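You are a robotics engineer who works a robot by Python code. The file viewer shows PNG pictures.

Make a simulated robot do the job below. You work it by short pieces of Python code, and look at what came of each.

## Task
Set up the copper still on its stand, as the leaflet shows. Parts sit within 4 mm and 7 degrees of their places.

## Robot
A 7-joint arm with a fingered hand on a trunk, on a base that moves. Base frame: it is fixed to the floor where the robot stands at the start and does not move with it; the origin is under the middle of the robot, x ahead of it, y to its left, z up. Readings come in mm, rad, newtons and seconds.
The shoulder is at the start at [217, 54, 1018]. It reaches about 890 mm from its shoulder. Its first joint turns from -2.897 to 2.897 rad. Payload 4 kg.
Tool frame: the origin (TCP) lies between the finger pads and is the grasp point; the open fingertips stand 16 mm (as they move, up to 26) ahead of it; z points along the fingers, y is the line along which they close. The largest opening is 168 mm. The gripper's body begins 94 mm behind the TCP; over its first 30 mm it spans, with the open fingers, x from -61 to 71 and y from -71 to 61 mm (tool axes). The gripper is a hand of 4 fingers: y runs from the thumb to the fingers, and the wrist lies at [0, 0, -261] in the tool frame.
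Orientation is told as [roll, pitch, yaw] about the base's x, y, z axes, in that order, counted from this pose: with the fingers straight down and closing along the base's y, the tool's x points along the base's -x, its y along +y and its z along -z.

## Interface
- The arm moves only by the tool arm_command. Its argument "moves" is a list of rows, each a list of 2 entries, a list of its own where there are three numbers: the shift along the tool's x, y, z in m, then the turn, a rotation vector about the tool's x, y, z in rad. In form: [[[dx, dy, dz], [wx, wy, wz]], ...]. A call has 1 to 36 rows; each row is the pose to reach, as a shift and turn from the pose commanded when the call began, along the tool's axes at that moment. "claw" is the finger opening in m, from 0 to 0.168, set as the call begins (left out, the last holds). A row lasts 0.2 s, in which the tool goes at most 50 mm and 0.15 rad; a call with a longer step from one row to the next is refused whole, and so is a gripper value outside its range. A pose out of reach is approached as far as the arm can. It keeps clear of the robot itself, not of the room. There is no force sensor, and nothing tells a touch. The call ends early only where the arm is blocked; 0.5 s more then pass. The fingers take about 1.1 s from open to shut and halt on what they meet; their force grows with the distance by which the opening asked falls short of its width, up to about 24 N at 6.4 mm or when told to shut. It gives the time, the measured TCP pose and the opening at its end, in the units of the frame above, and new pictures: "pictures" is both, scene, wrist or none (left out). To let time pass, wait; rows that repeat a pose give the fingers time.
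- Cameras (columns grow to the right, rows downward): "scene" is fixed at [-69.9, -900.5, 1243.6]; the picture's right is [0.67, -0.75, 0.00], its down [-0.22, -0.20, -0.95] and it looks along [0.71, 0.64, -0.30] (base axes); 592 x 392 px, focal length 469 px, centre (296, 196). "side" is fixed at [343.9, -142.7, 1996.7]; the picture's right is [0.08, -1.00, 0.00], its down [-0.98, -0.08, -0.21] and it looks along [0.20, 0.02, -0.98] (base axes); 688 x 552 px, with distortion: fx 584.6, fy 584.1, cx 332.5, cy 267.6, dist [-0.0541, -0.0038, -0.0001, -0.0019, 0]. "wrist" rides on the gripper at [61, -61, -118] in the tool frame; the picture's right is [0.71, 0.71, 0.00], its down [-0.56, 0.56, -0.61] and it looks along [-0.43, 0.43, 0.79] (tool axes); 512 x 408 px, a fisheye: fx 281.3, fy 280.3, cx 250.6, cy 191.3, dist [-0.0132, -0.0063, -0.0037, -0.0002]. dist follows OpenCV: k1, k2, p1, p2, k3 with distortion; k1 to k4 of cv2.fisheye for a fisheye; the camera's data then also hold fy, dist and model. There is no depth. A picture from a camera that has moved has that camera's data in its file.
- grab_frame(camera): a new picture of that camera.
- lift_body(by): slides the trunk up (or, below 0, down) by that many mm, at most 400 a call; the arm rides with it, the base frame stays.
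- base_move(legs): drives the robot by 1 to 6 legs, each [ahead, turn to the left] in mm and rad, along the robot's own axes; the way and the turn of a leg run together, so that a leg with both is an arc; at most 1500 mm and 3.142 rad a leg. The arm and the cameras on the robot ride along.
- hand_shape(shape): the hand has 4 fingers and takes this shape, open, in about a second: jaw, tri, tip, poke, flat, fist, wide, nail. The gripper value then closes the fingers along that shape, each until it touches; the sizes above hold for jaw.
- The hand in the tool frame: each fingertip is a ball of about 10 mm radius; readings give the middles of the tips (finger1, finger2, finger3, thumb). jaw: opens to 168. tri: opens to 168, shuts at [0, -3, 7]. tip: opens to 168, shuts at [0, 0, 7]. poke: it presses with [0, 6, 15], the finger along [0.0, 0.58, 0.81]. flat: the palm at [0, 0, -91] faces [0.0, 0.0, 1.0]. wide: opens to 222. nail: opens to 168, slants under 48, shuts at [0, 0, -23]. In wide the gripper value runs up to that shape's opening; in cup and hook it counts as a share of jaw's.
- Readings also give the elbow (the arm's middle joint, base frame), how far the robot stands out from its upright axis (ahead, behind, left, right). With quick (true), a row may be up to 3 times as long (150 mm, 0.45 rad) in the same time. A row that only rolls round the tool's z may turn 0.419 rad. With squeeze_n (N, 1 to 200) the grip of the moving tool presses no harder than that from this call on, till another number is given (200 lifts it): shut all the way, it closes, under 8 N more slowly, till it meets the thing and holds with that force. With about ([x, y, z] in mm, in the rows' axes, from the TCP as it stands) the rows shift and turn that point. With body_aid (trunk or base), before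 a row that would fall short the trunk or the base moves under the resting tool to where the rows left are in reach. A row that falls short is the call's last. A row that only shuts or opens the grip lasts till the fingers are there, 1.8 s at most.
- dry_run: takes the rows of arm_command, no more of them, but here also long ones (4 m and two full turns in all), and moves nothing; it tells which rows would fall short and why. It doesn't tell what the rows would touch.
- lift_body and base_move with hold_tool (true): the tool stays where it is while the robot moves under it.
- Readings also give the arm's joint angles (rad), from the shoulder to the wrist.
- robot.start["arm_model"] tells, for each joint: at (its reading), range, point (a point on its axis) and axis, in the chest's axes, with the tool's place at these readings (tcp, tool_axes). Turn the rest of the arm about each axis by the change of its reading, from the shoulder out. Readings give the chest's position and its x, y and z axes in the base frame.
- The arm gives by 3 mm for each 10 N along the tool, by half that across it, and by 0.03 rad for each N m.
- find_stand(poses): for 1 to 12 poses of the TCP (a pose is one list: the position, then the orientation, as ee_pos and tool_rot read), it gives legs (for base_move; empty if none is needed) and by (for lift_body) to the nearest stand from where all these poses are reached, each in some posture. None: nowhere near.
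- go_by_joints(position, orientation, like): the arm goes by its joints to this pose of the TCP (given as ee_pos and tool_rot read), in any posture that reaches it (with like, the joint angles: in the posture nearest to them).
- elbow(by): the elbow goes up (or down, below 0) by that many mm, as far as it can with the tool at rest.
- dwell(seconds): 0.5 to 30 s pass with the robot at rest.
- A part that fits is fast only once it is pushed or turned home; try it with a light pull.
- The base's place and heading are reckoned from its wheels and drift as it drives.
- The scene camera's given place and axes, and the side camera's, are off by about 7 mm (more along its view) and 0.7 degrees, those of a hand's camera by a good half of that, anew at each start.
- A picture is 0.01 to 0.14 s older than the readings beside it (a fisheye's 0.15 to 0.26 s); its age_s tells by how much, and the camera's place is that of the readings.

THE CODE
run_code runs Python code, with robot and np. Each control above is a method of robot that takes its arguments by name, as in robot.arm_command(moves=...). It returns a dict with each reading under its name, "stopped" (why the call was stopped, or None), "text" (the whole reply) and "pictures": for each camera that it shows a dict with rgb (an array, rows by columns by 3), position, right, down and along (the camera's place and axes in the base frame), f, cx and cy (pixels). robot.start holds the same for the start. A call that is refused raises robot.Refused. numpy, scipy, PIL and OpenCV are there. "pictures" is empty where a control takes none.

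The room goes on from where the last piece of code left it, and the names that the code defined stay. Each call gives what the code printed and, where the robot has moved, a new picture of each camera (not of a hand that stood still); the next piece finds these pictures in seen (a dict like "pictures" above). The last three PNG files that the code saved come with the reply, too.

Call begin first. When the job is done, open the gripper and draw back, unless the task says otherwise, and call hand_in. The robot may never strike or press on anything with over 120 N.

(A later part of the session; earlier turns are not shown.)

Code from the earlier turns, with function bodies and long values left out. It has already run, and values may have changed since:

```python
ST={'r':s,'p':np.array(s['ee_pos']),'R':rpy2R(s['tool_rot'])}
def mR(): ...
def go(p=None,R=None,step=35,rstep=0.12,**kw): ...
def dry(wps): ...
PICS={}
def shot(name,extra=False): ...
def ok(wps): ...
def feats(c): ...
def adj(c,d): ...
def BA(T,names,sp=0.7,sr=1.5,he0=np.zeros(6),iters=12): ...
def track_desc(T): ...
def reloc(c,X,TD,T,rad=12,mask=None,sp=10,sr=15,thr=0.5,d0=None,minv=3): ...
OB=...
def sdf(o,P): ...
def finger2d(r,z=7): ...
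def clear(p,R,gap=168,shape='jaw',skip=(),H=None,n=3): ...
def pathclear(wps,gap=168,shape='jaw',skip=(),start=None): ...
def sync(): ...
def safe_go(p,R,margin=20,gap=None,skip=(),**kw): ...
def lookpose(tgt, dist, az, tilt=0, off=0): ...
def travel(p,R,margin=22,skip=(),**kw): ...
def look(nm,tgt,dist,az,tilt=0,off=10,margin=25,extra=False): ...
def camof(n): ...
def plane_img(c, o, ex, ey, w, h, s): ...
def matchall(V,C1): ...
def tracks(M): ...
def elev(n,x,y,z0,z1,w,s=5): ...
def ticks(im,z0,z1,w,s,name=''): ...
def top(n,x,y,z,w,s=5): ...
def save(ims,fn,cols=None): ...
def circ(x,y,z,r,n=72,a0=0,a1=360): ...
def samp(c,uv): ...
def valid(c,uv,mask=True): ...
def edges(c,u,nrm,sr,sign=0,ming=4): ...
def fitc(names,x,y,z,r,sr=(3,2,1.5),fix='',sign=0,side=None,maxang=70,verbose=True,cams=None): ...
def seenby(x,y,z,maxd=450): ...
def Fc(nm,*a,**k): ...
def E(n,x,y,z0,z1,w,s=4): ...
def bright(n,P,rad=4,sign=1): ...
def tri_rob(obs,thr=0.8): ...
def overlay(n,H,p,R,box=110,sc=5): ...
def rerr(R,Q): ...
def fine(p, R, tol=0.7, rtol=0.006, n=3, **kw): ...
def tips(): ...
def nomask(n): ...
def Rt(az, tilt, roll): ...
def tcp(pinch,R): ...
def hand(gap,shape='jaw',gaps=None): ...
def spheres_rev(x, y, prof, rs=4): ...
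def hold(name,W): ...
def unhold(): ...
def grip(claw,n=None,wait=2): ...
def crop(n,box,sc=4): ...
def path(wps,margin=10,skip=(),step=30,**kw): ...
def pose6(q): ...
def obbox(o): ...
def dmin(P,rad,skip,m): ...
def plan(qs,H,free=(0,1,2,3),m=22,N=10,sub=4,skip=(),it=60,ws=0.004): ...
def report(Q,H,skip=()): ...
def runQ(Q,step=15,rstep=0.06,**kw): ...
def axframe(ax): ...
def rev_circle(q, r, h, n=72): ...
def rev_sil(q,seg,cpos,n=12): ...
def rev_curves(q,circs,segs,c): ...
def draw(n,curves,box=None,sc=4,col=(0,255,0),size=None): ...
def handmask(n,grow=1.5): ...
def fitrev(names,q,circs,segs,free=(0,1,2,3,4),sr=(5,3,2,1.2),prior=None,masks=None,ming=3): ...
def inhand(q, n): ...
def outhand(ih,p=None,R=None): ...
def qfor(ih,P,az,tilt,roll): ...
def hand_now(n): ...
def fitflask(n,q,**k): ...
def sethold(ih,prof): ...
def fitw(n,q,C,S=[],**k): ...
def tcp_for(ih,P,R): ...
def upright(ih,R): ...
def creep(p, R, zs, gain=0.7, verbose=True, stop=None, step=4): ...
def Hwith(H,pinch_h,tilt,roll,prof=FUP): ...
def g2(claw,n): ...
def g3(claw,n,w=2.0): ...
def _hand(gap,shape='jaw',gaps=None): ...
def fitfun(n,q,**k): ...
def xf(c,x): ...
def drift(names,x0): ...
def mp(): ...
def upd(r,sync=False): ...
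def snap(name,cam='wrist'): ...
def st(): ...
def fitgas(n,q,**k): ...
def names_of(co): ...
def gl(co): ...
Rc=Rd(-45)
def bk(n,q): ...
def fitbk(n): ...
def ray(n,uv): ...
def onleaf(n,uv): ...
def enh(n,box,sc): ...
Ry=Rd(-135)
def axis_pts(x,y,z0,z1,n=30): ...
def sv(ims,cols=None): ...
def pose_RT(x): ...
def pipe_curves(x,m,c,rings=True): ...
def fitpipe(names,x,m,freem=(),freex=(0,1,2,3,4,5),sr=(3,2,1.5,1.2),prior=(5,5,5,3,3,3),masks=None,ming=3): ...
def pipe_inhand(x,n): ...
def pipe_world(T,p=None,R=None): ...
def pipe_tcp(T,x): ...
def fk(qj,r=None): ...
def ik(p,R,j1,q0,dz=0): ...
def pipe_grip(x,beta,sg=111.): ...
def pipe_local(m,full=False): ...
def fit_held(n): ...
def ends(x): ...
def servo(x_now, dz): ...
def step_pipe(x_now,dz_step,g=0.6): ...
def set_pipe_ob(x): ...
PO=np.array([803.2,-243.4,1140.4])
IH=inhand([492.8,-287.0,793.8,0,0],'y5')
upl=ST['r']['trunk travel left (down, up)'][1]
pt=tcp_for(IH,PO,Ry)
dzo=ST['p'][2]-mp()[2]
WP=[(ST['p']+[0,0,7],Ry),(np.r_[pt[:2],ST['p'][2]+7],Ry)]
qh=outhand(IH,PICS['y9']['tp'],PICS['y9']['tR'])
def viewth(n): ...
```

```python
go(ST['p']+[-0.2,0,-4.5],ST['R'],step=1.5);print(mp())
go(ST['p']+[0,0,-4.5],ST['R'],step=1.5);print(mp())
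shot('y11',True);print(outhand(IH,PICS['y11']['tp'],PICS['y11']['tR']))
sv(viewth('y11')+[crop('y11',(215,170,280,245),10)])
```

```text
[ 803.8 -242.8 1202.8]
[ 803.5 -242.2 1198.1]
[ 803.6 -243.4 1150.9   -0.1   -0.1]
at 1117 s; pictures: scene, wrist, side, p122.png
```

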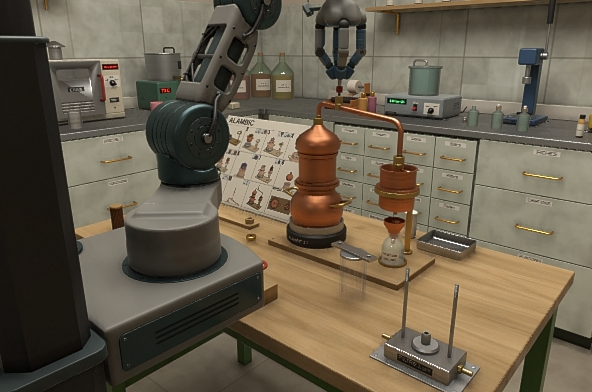

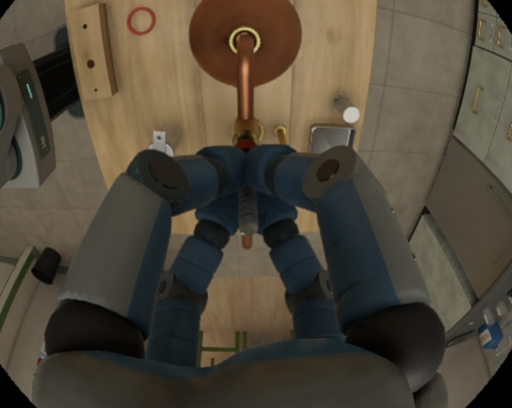

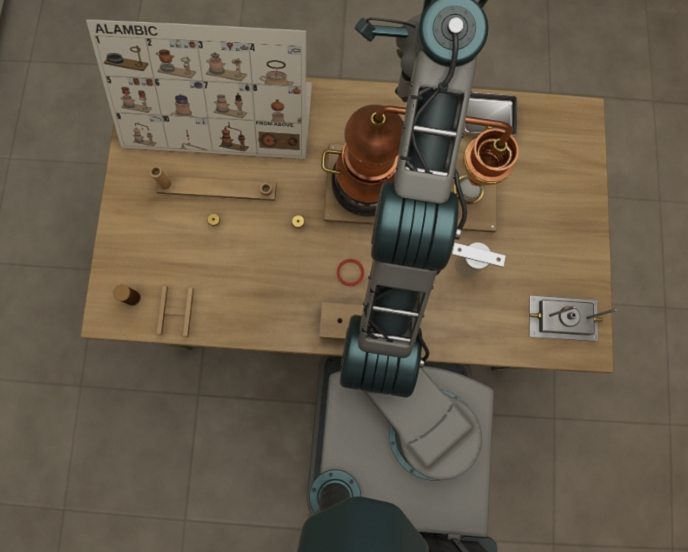

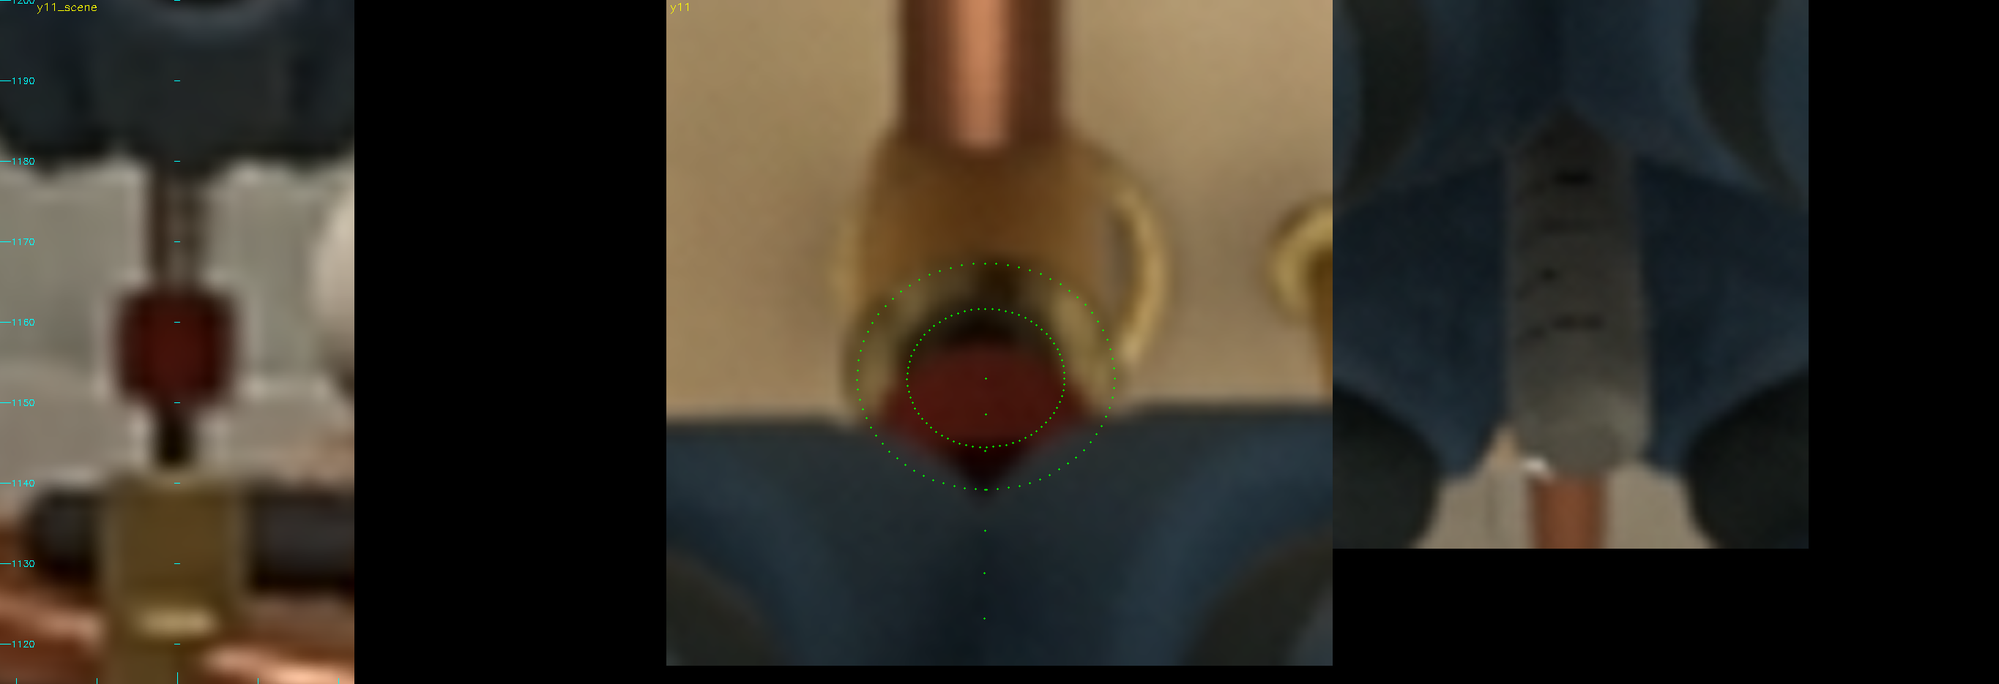

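```python
for d_ in (-4,-3,-2):
    go(ST['p']+[0,0,d_],ST['R'],step=1.5);print(mp(),ST['p'])
shot('y12',True);print(outhand(IH,PICS['y12']['tp'],PICS['y12']['tR']))
sv(viewth('y12')+[crop('y12',(215,170,280,245),10)])
```

```text
[ 804.2 -242.9 1194.4] [ 802.  -241.9 1197. ]
[ 802.5 -243.8 1192.6] [ 802.  -241.9 1194. ]
[ 803.2 -242.2 1191.1] [ 802.  -241.9 1192. ]
[ 803.3 -243.4 1143.9   -0.2    0. ]
at 1120 s; pictures: scene, wrist, side, p123.png
```

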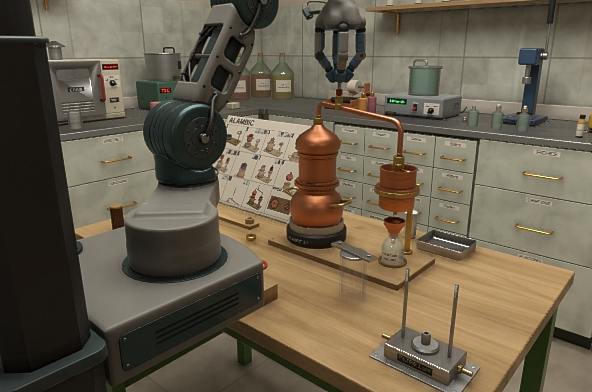

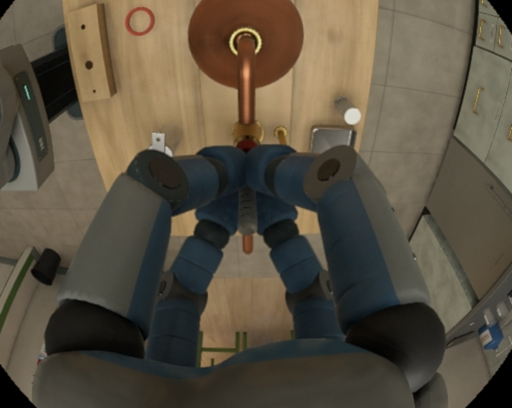

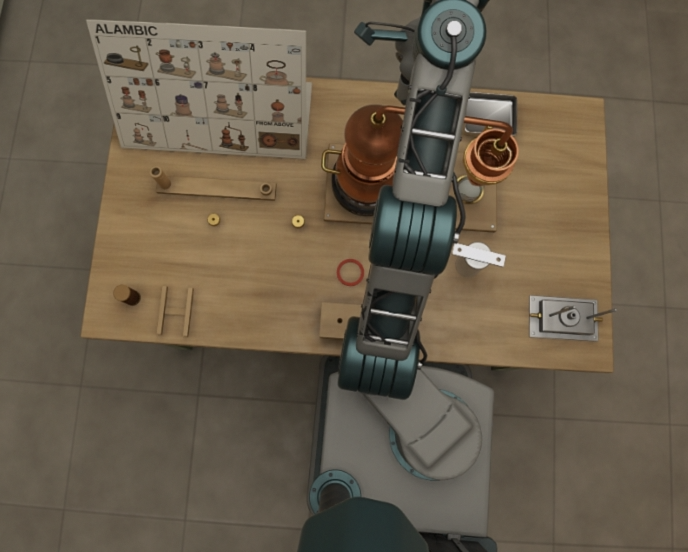

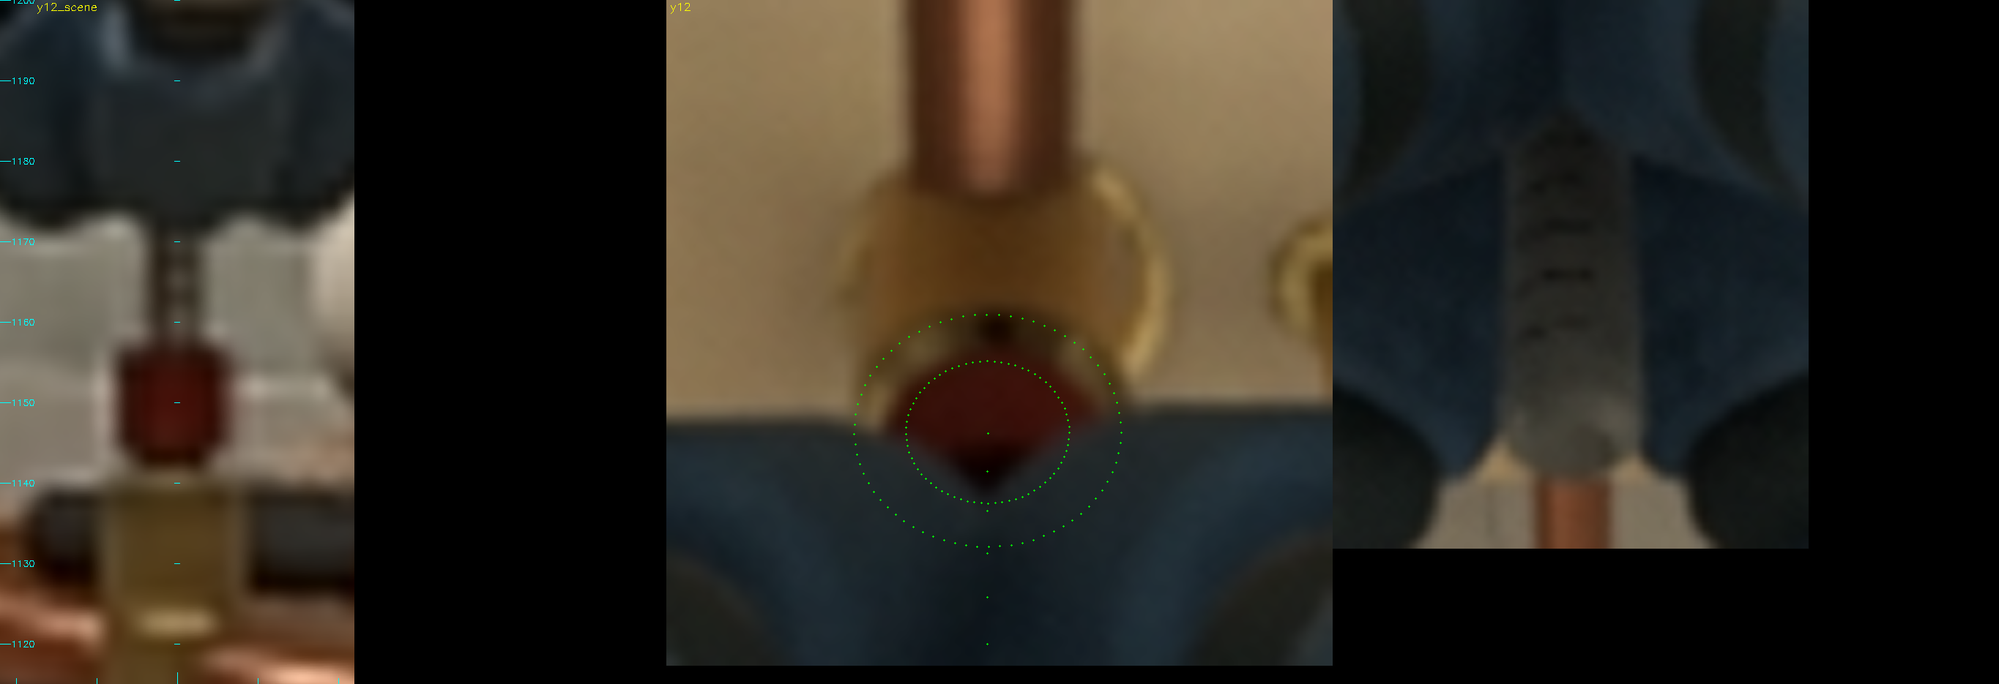

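```python
go(ST['p']+[0,0,-1.5],ST['R'],step=1);print(mp(),ST['p'])
shot('y13',True);print(outhand(IH,PICS['y13']['tp'],PICS['y13']['tR']))
sv([E(n+'_scene',PO[0],PO[1],1120,1185,36,12) for n in ('y11','y12','y13')]+[crop('y13',(228,120,268,245),6)])
```

```text
[ 802.1 -243.5 1189. ] [ 802.  -241.9 1190.5]
[ 802.3 -244.7 1141.8   -0.2   -0. ]
at 1122 s; pictures: scene, wrist, side, p124.png
```

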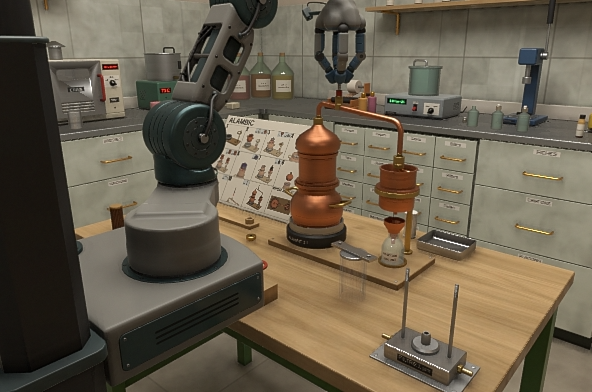

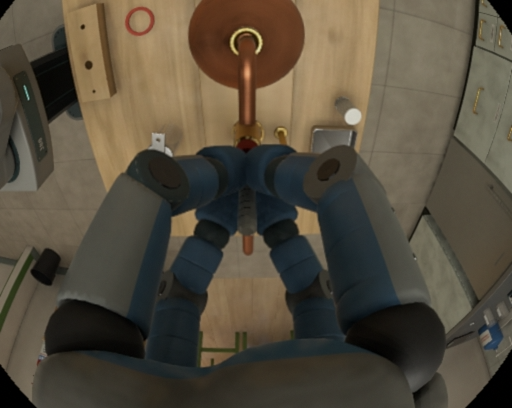

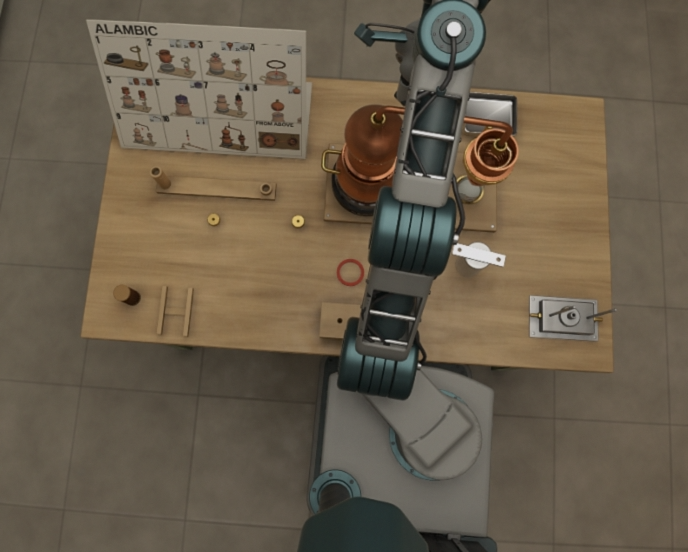

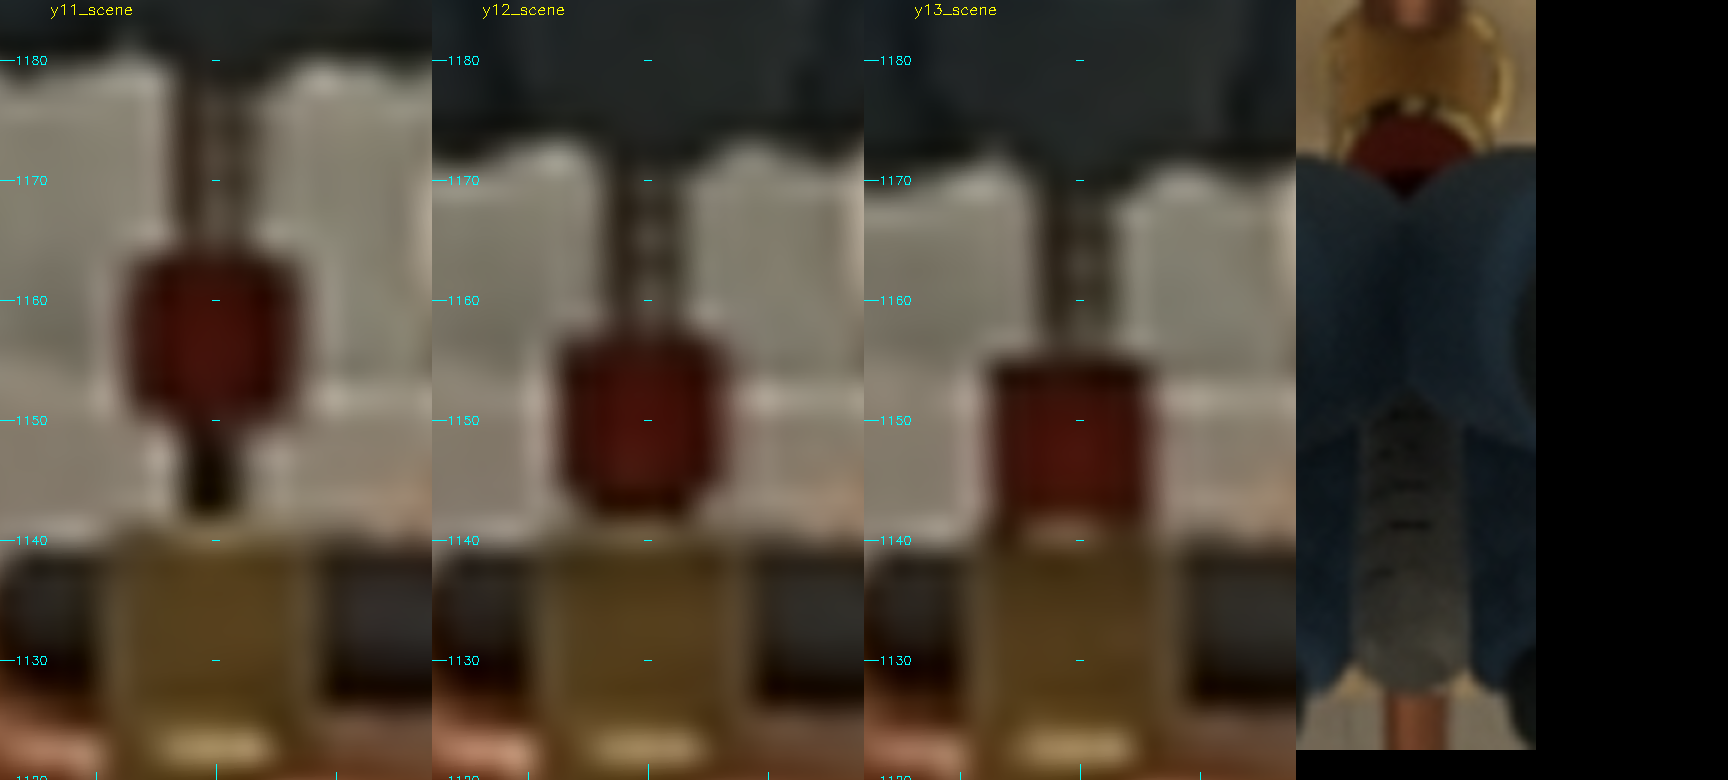

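```python
grip(0.0,2,wait=2)
grip(0.012,2,wait=4)
shot('y14',True)
grip(0.05,5,wait=3)
unhold()
grip(0.168,20,wait=4)
shot('y15',True)
OB['thermo']=[('cyl',PO[0],PO[1],4.5,1140,1214),('cyl',PO[0],PO[1],7.3,1140,1156)]
print(mp(),clear(mp(),mR()))
ax_=axis_pts(PO[0],PO[1],1140.4,1212.6,10)
sv([draw('y15',[ax_],(200,110,300,260),5),E('y15_scene',PO[0],PO[1],1110,1230,50,6)])
```

```text
gap 0.0 tips [[11.8, 0.1, 7.0], [0.1, 11.4, 7.4], [-12.7, 0.1, 7.0], [0.0, -10.7, 8.4]] p [ 802.  -243.4 1188.9]
gap 11.6 tips [[15.9, -0.6, 6.3], [-0.4, 15.3, 6.6], [-16.0, -0.5, 6.6], [0.7, -16.4, 7.9]] p [ 803.2 -242.1 1187.8]
gap 48.4 tips [[33.9, 0.5, 7.4], [-0.3, 34.6, 6.7], [-34.2, 0.0, 6.9], [-0.5, -33.8, 7.0]] p [ 803.3 -242.1 1187.8]
gap 167.4 tips [[94.2, -0.5, 6.0], [-0.5, 93.8, 7.0], [-94.3, 0.7, 6.9], [0.1, -93.1, 7.5]] p [ 803.3 -242.1 1187.7]
[ 803.2 -242.1 1187.7] [(56.4, 'thermo', 'f2'), (74.5, 'pipe', 'f4t'), (97.1, 'dome', 'f4t')]
at 1128 s; pictures: scene, wrist, side, p125.png
```

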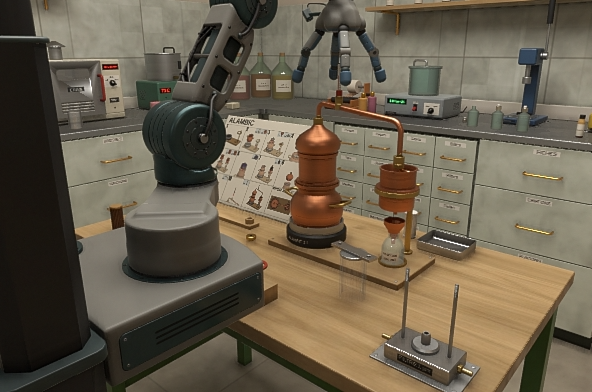

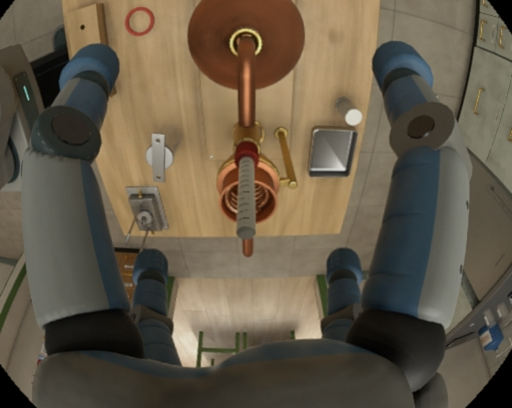

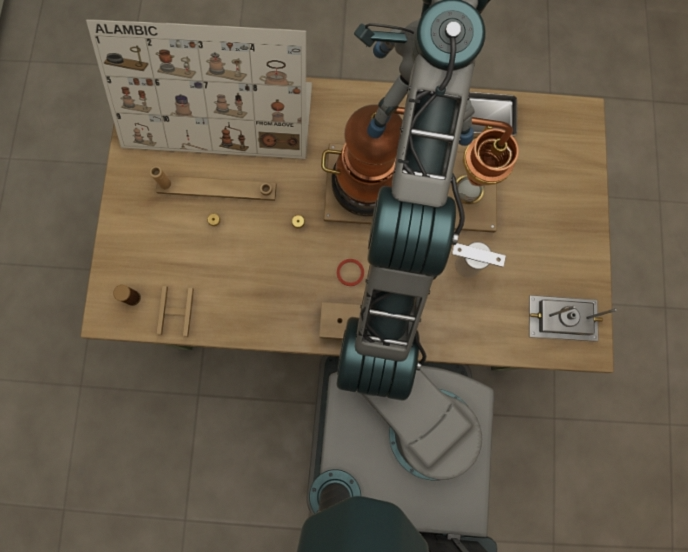

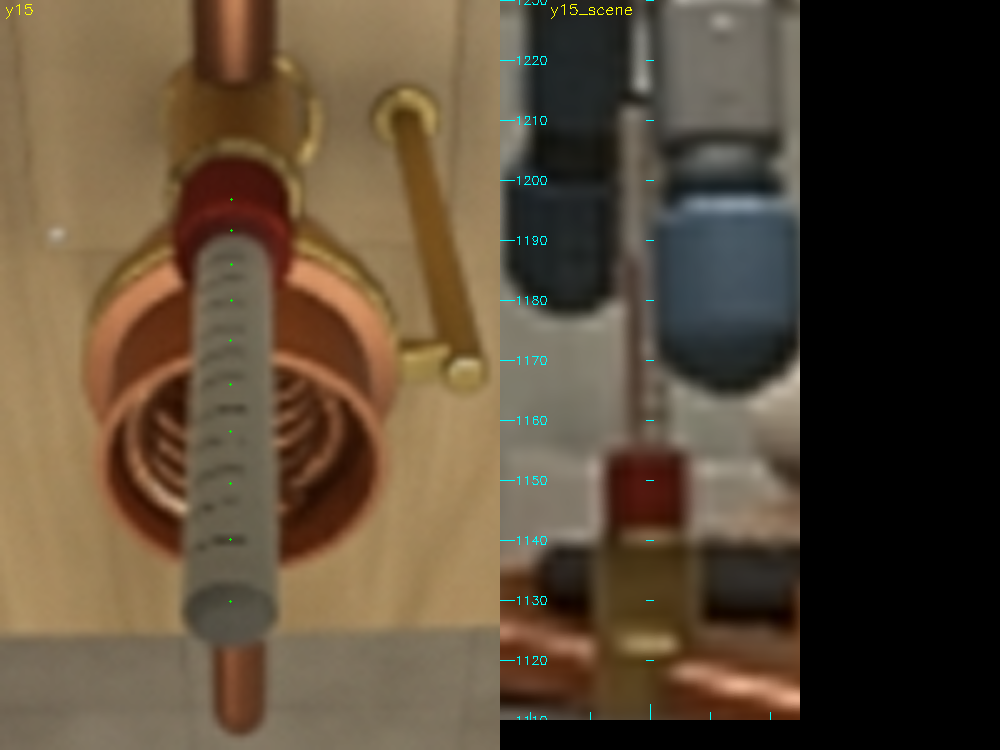

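```python
path([(np.array([760,-243,1198.]),Ry),(np.array([640,-243,1190.]),Ry)],margin=25,step=15)
path([(np.array([600,-260,1150.]),Rc)],margin=25,step=20)
shot('z0',True);print(ST['r']['joint angles'])
sv([crop('z0_scene',(255,50,455,290),5),crop('z0_side',(310,70,540,240),4)])
```

```text
clear (41.5, 'thermo', 'f2', [749.0, -243.0, 1197.0])
clear (69.8, 'thermo', 'f2n', [622.0, -251.0, 1172.0])
[-1.054, 1.393, -0.297, 1.841, -0.063, 1.595, -1.075]
at 1135 s; pictures: scene, wrist, side, p126.png
```

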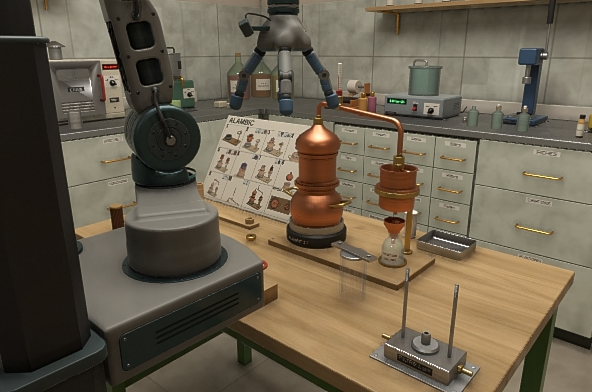

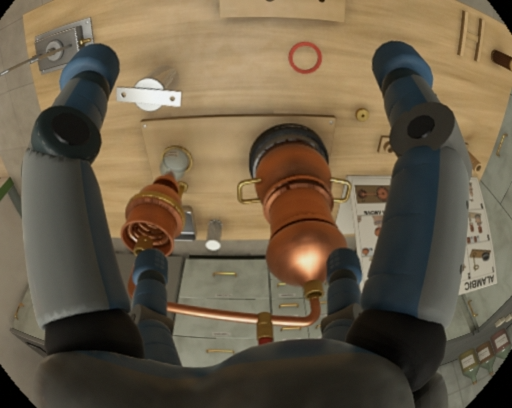

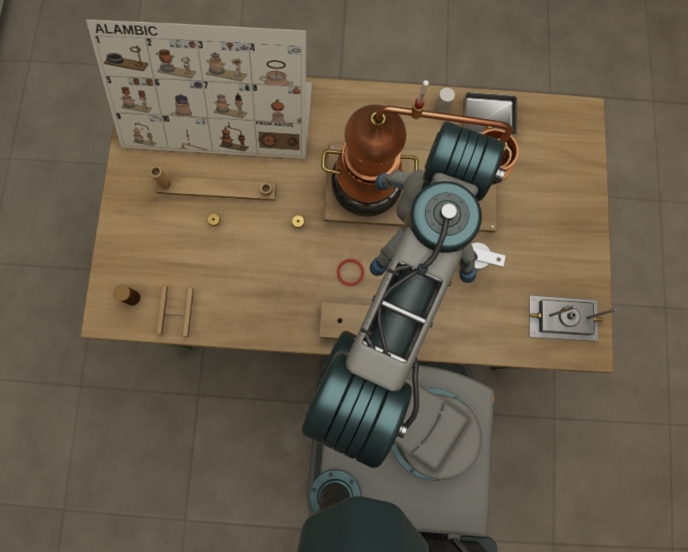

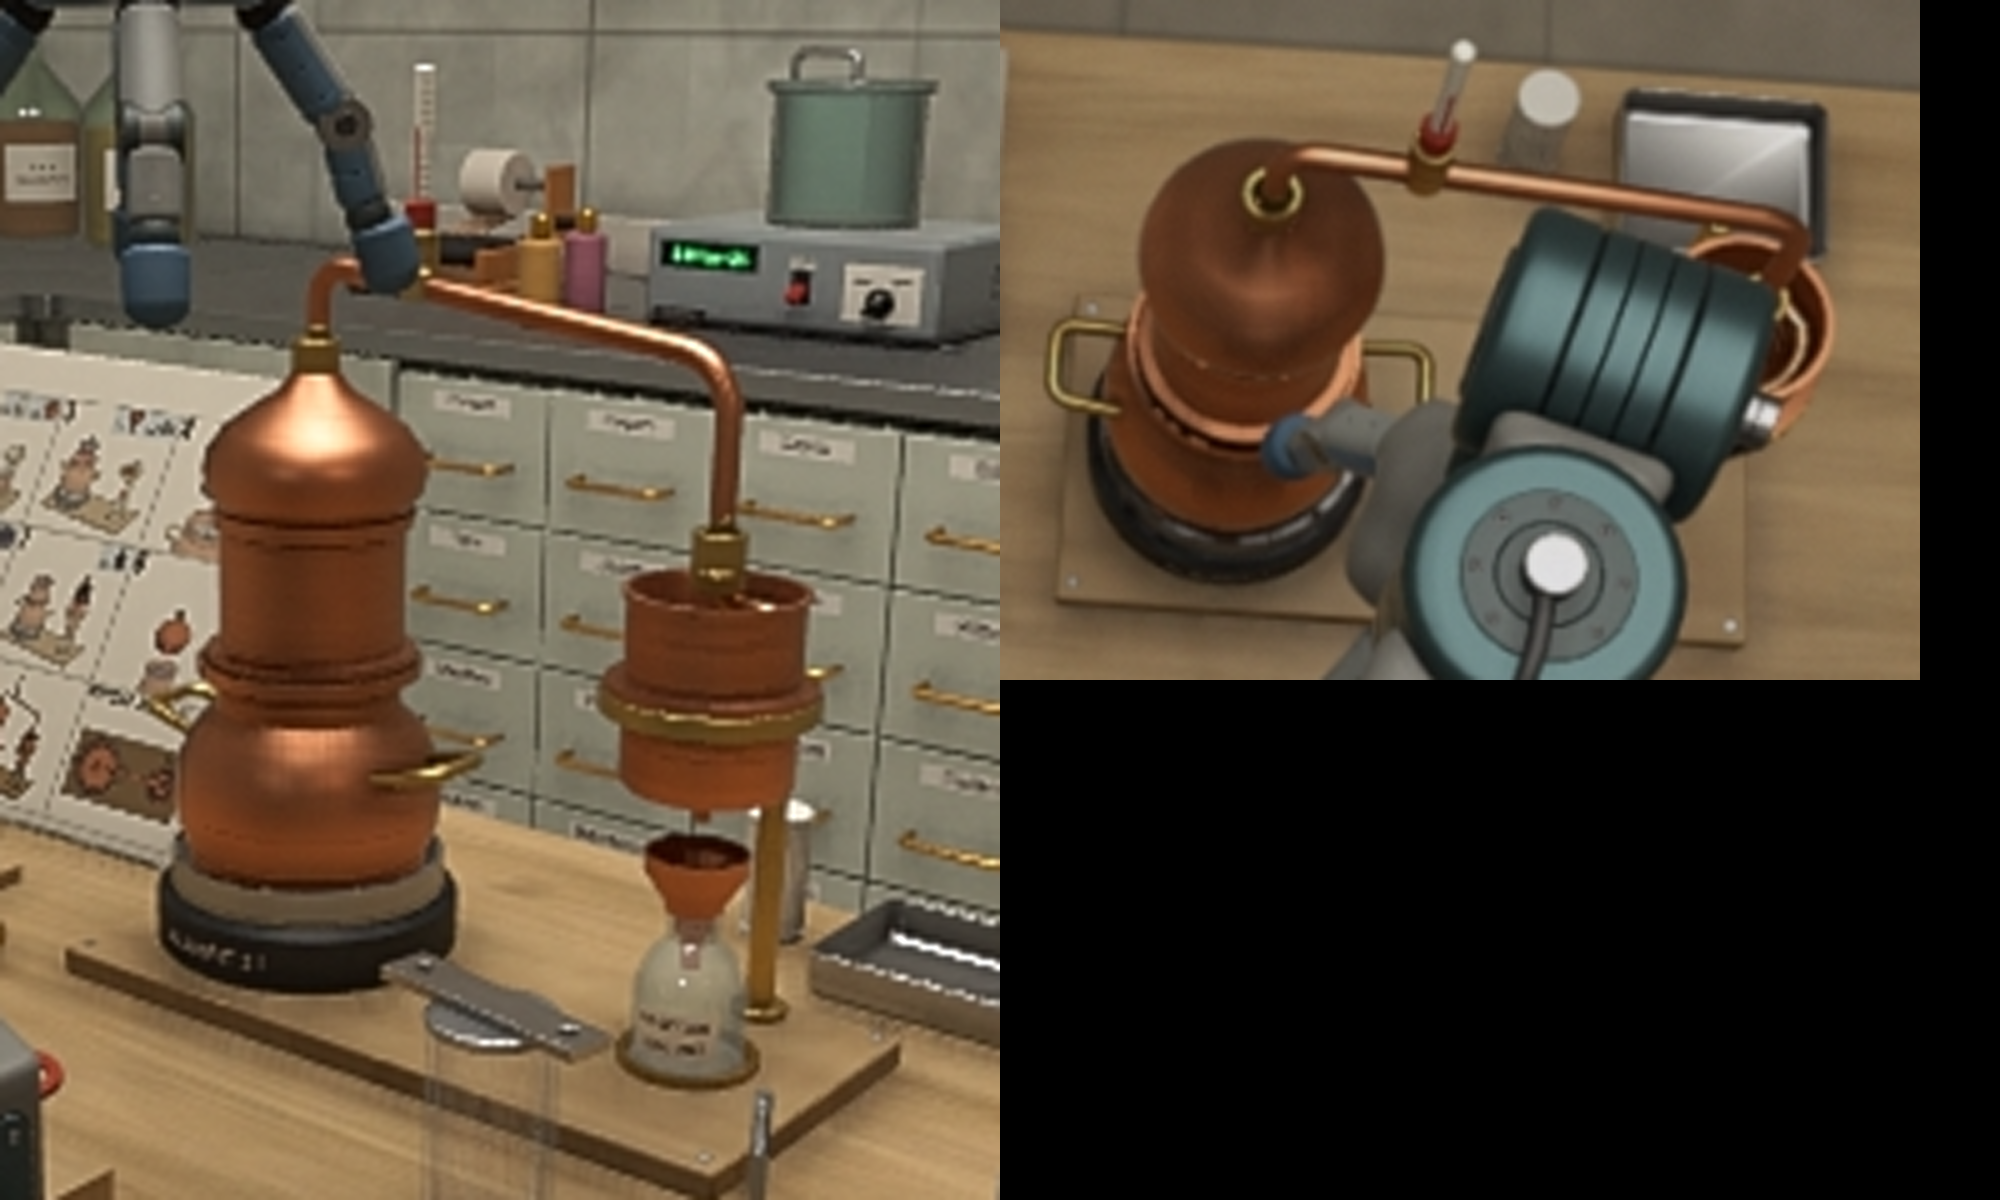

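```python
path([(np.array([590,-120,1120.]),Rc),(np.array([590,40,1080.]),Rc)],margin=40,step=25)
shot('z1',True)
upd(robot.dwell(seconds=6))
shot('z2',True)
def dif(a,b,box,sc):
    A=crop(a,box,sc).astype(float);B=crop(b,box,sc).astype(float);B*=A.mean()/B.mean()
    return np.clip(np.abs(A-B)*3,0,255).astype(np.uint8)
print(ST['r']['joint angles'],clear(mp(),mR()))
sv([crop('z2_scene',(255,50,455,290),4),dif('z1_scene','z2_scene',(255,50,455,290),4)])
sv([crop('g9_scene',(365,205,425,275),8),crop('z2_scene',(365,205,425,275),8)])
sv([crop('v0_side',(70,10,630,380),2) if True else None,crop('z2_side',(70,10,630,380),2)],1)
```

```text
clear (104.7, 'dome', 'f3t', [590.0, -86.0, 1111.0])
[-1.534, 0.925, 0.129, 1.644, 0.009, 1.368, -0.199] [(147.5, 'dome', 'f3n'), (161.2, 'chest', 'f4t'), (164.5, 'col', 'f3n')]
at 1145 s; pictures: scene, wrist, side, p127.png, p128.png, p129.png
```

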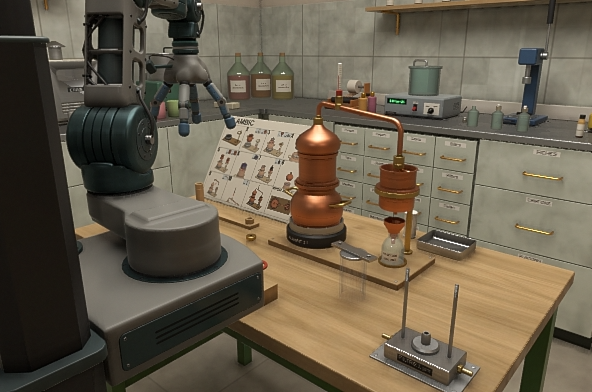

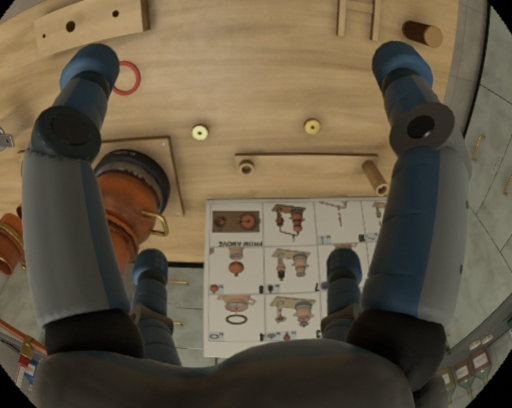

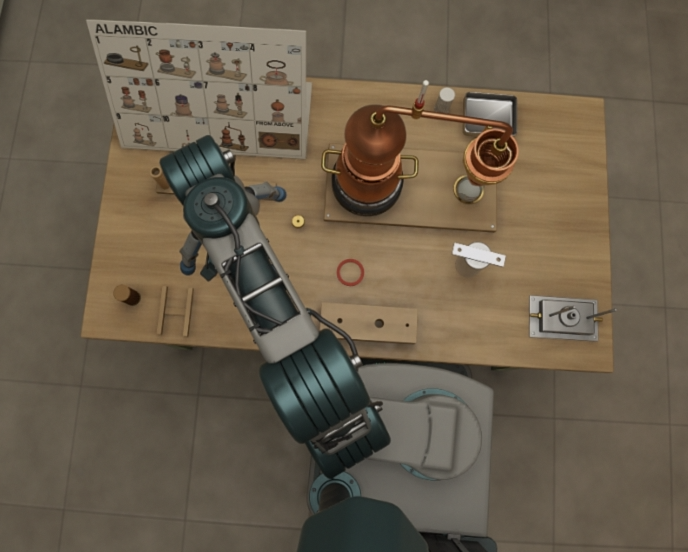

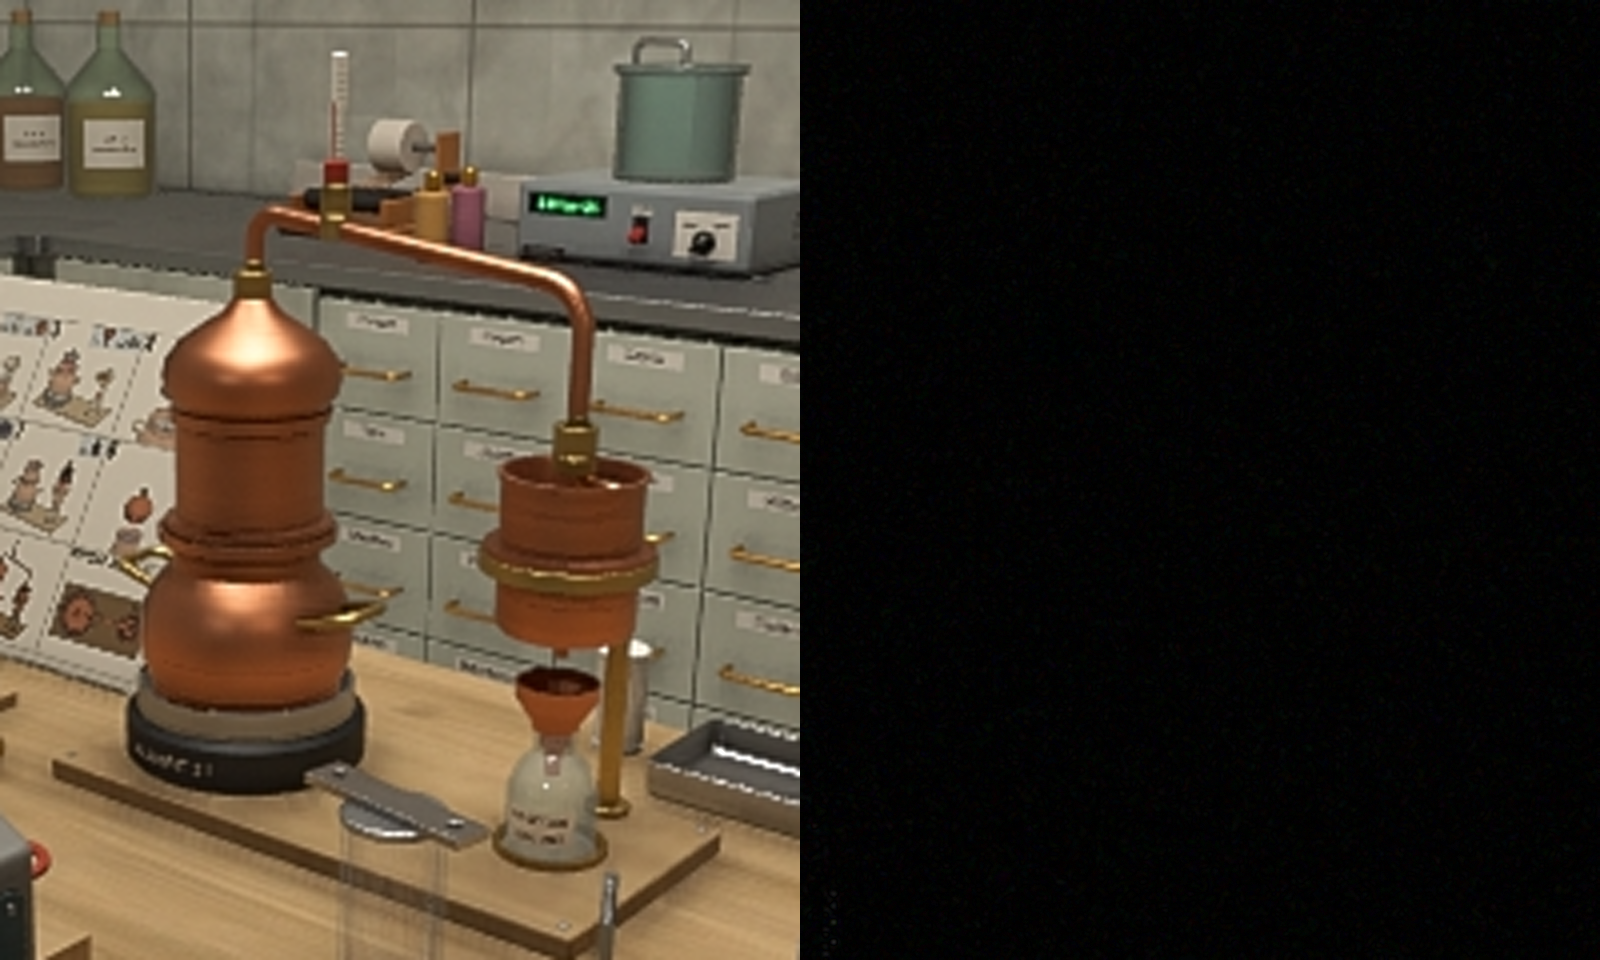

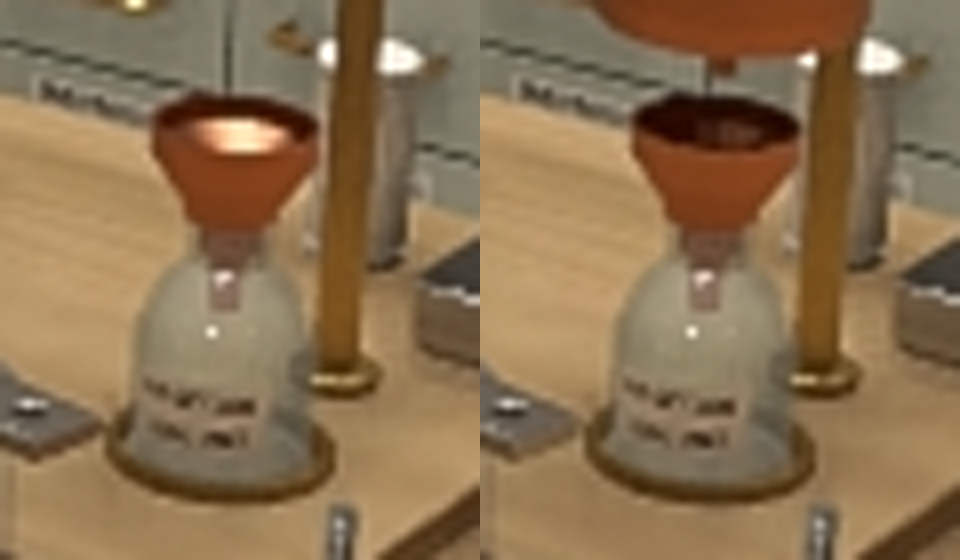

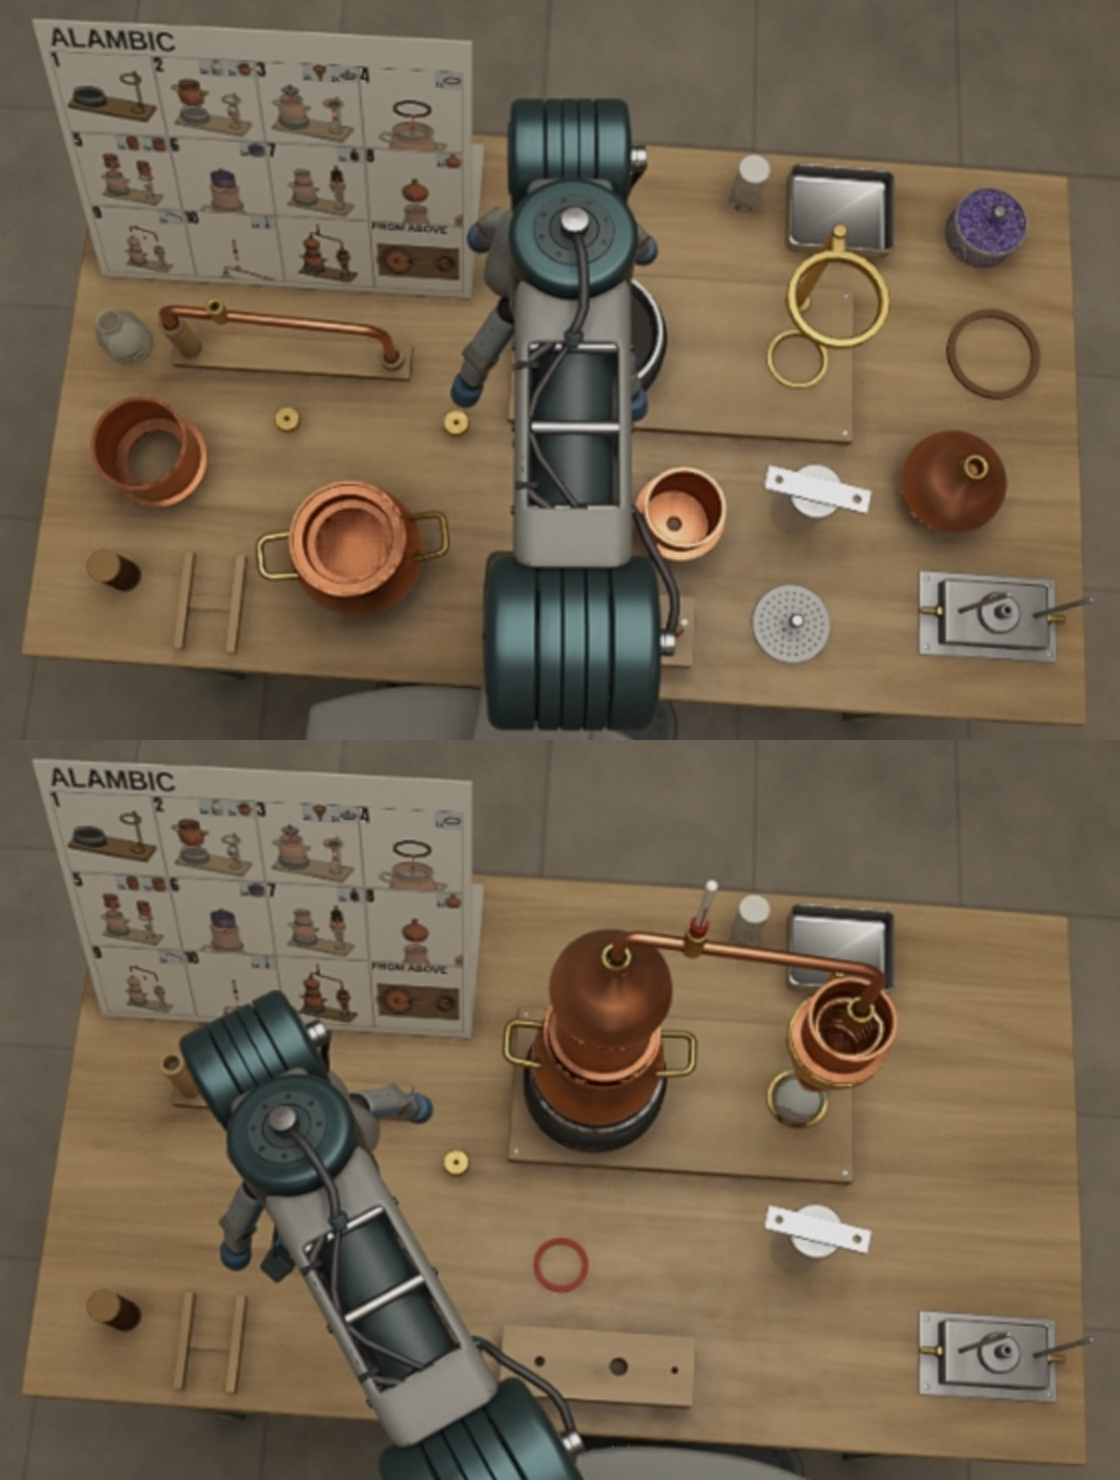

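Request:
hand_in()

```text
Handed in.
```

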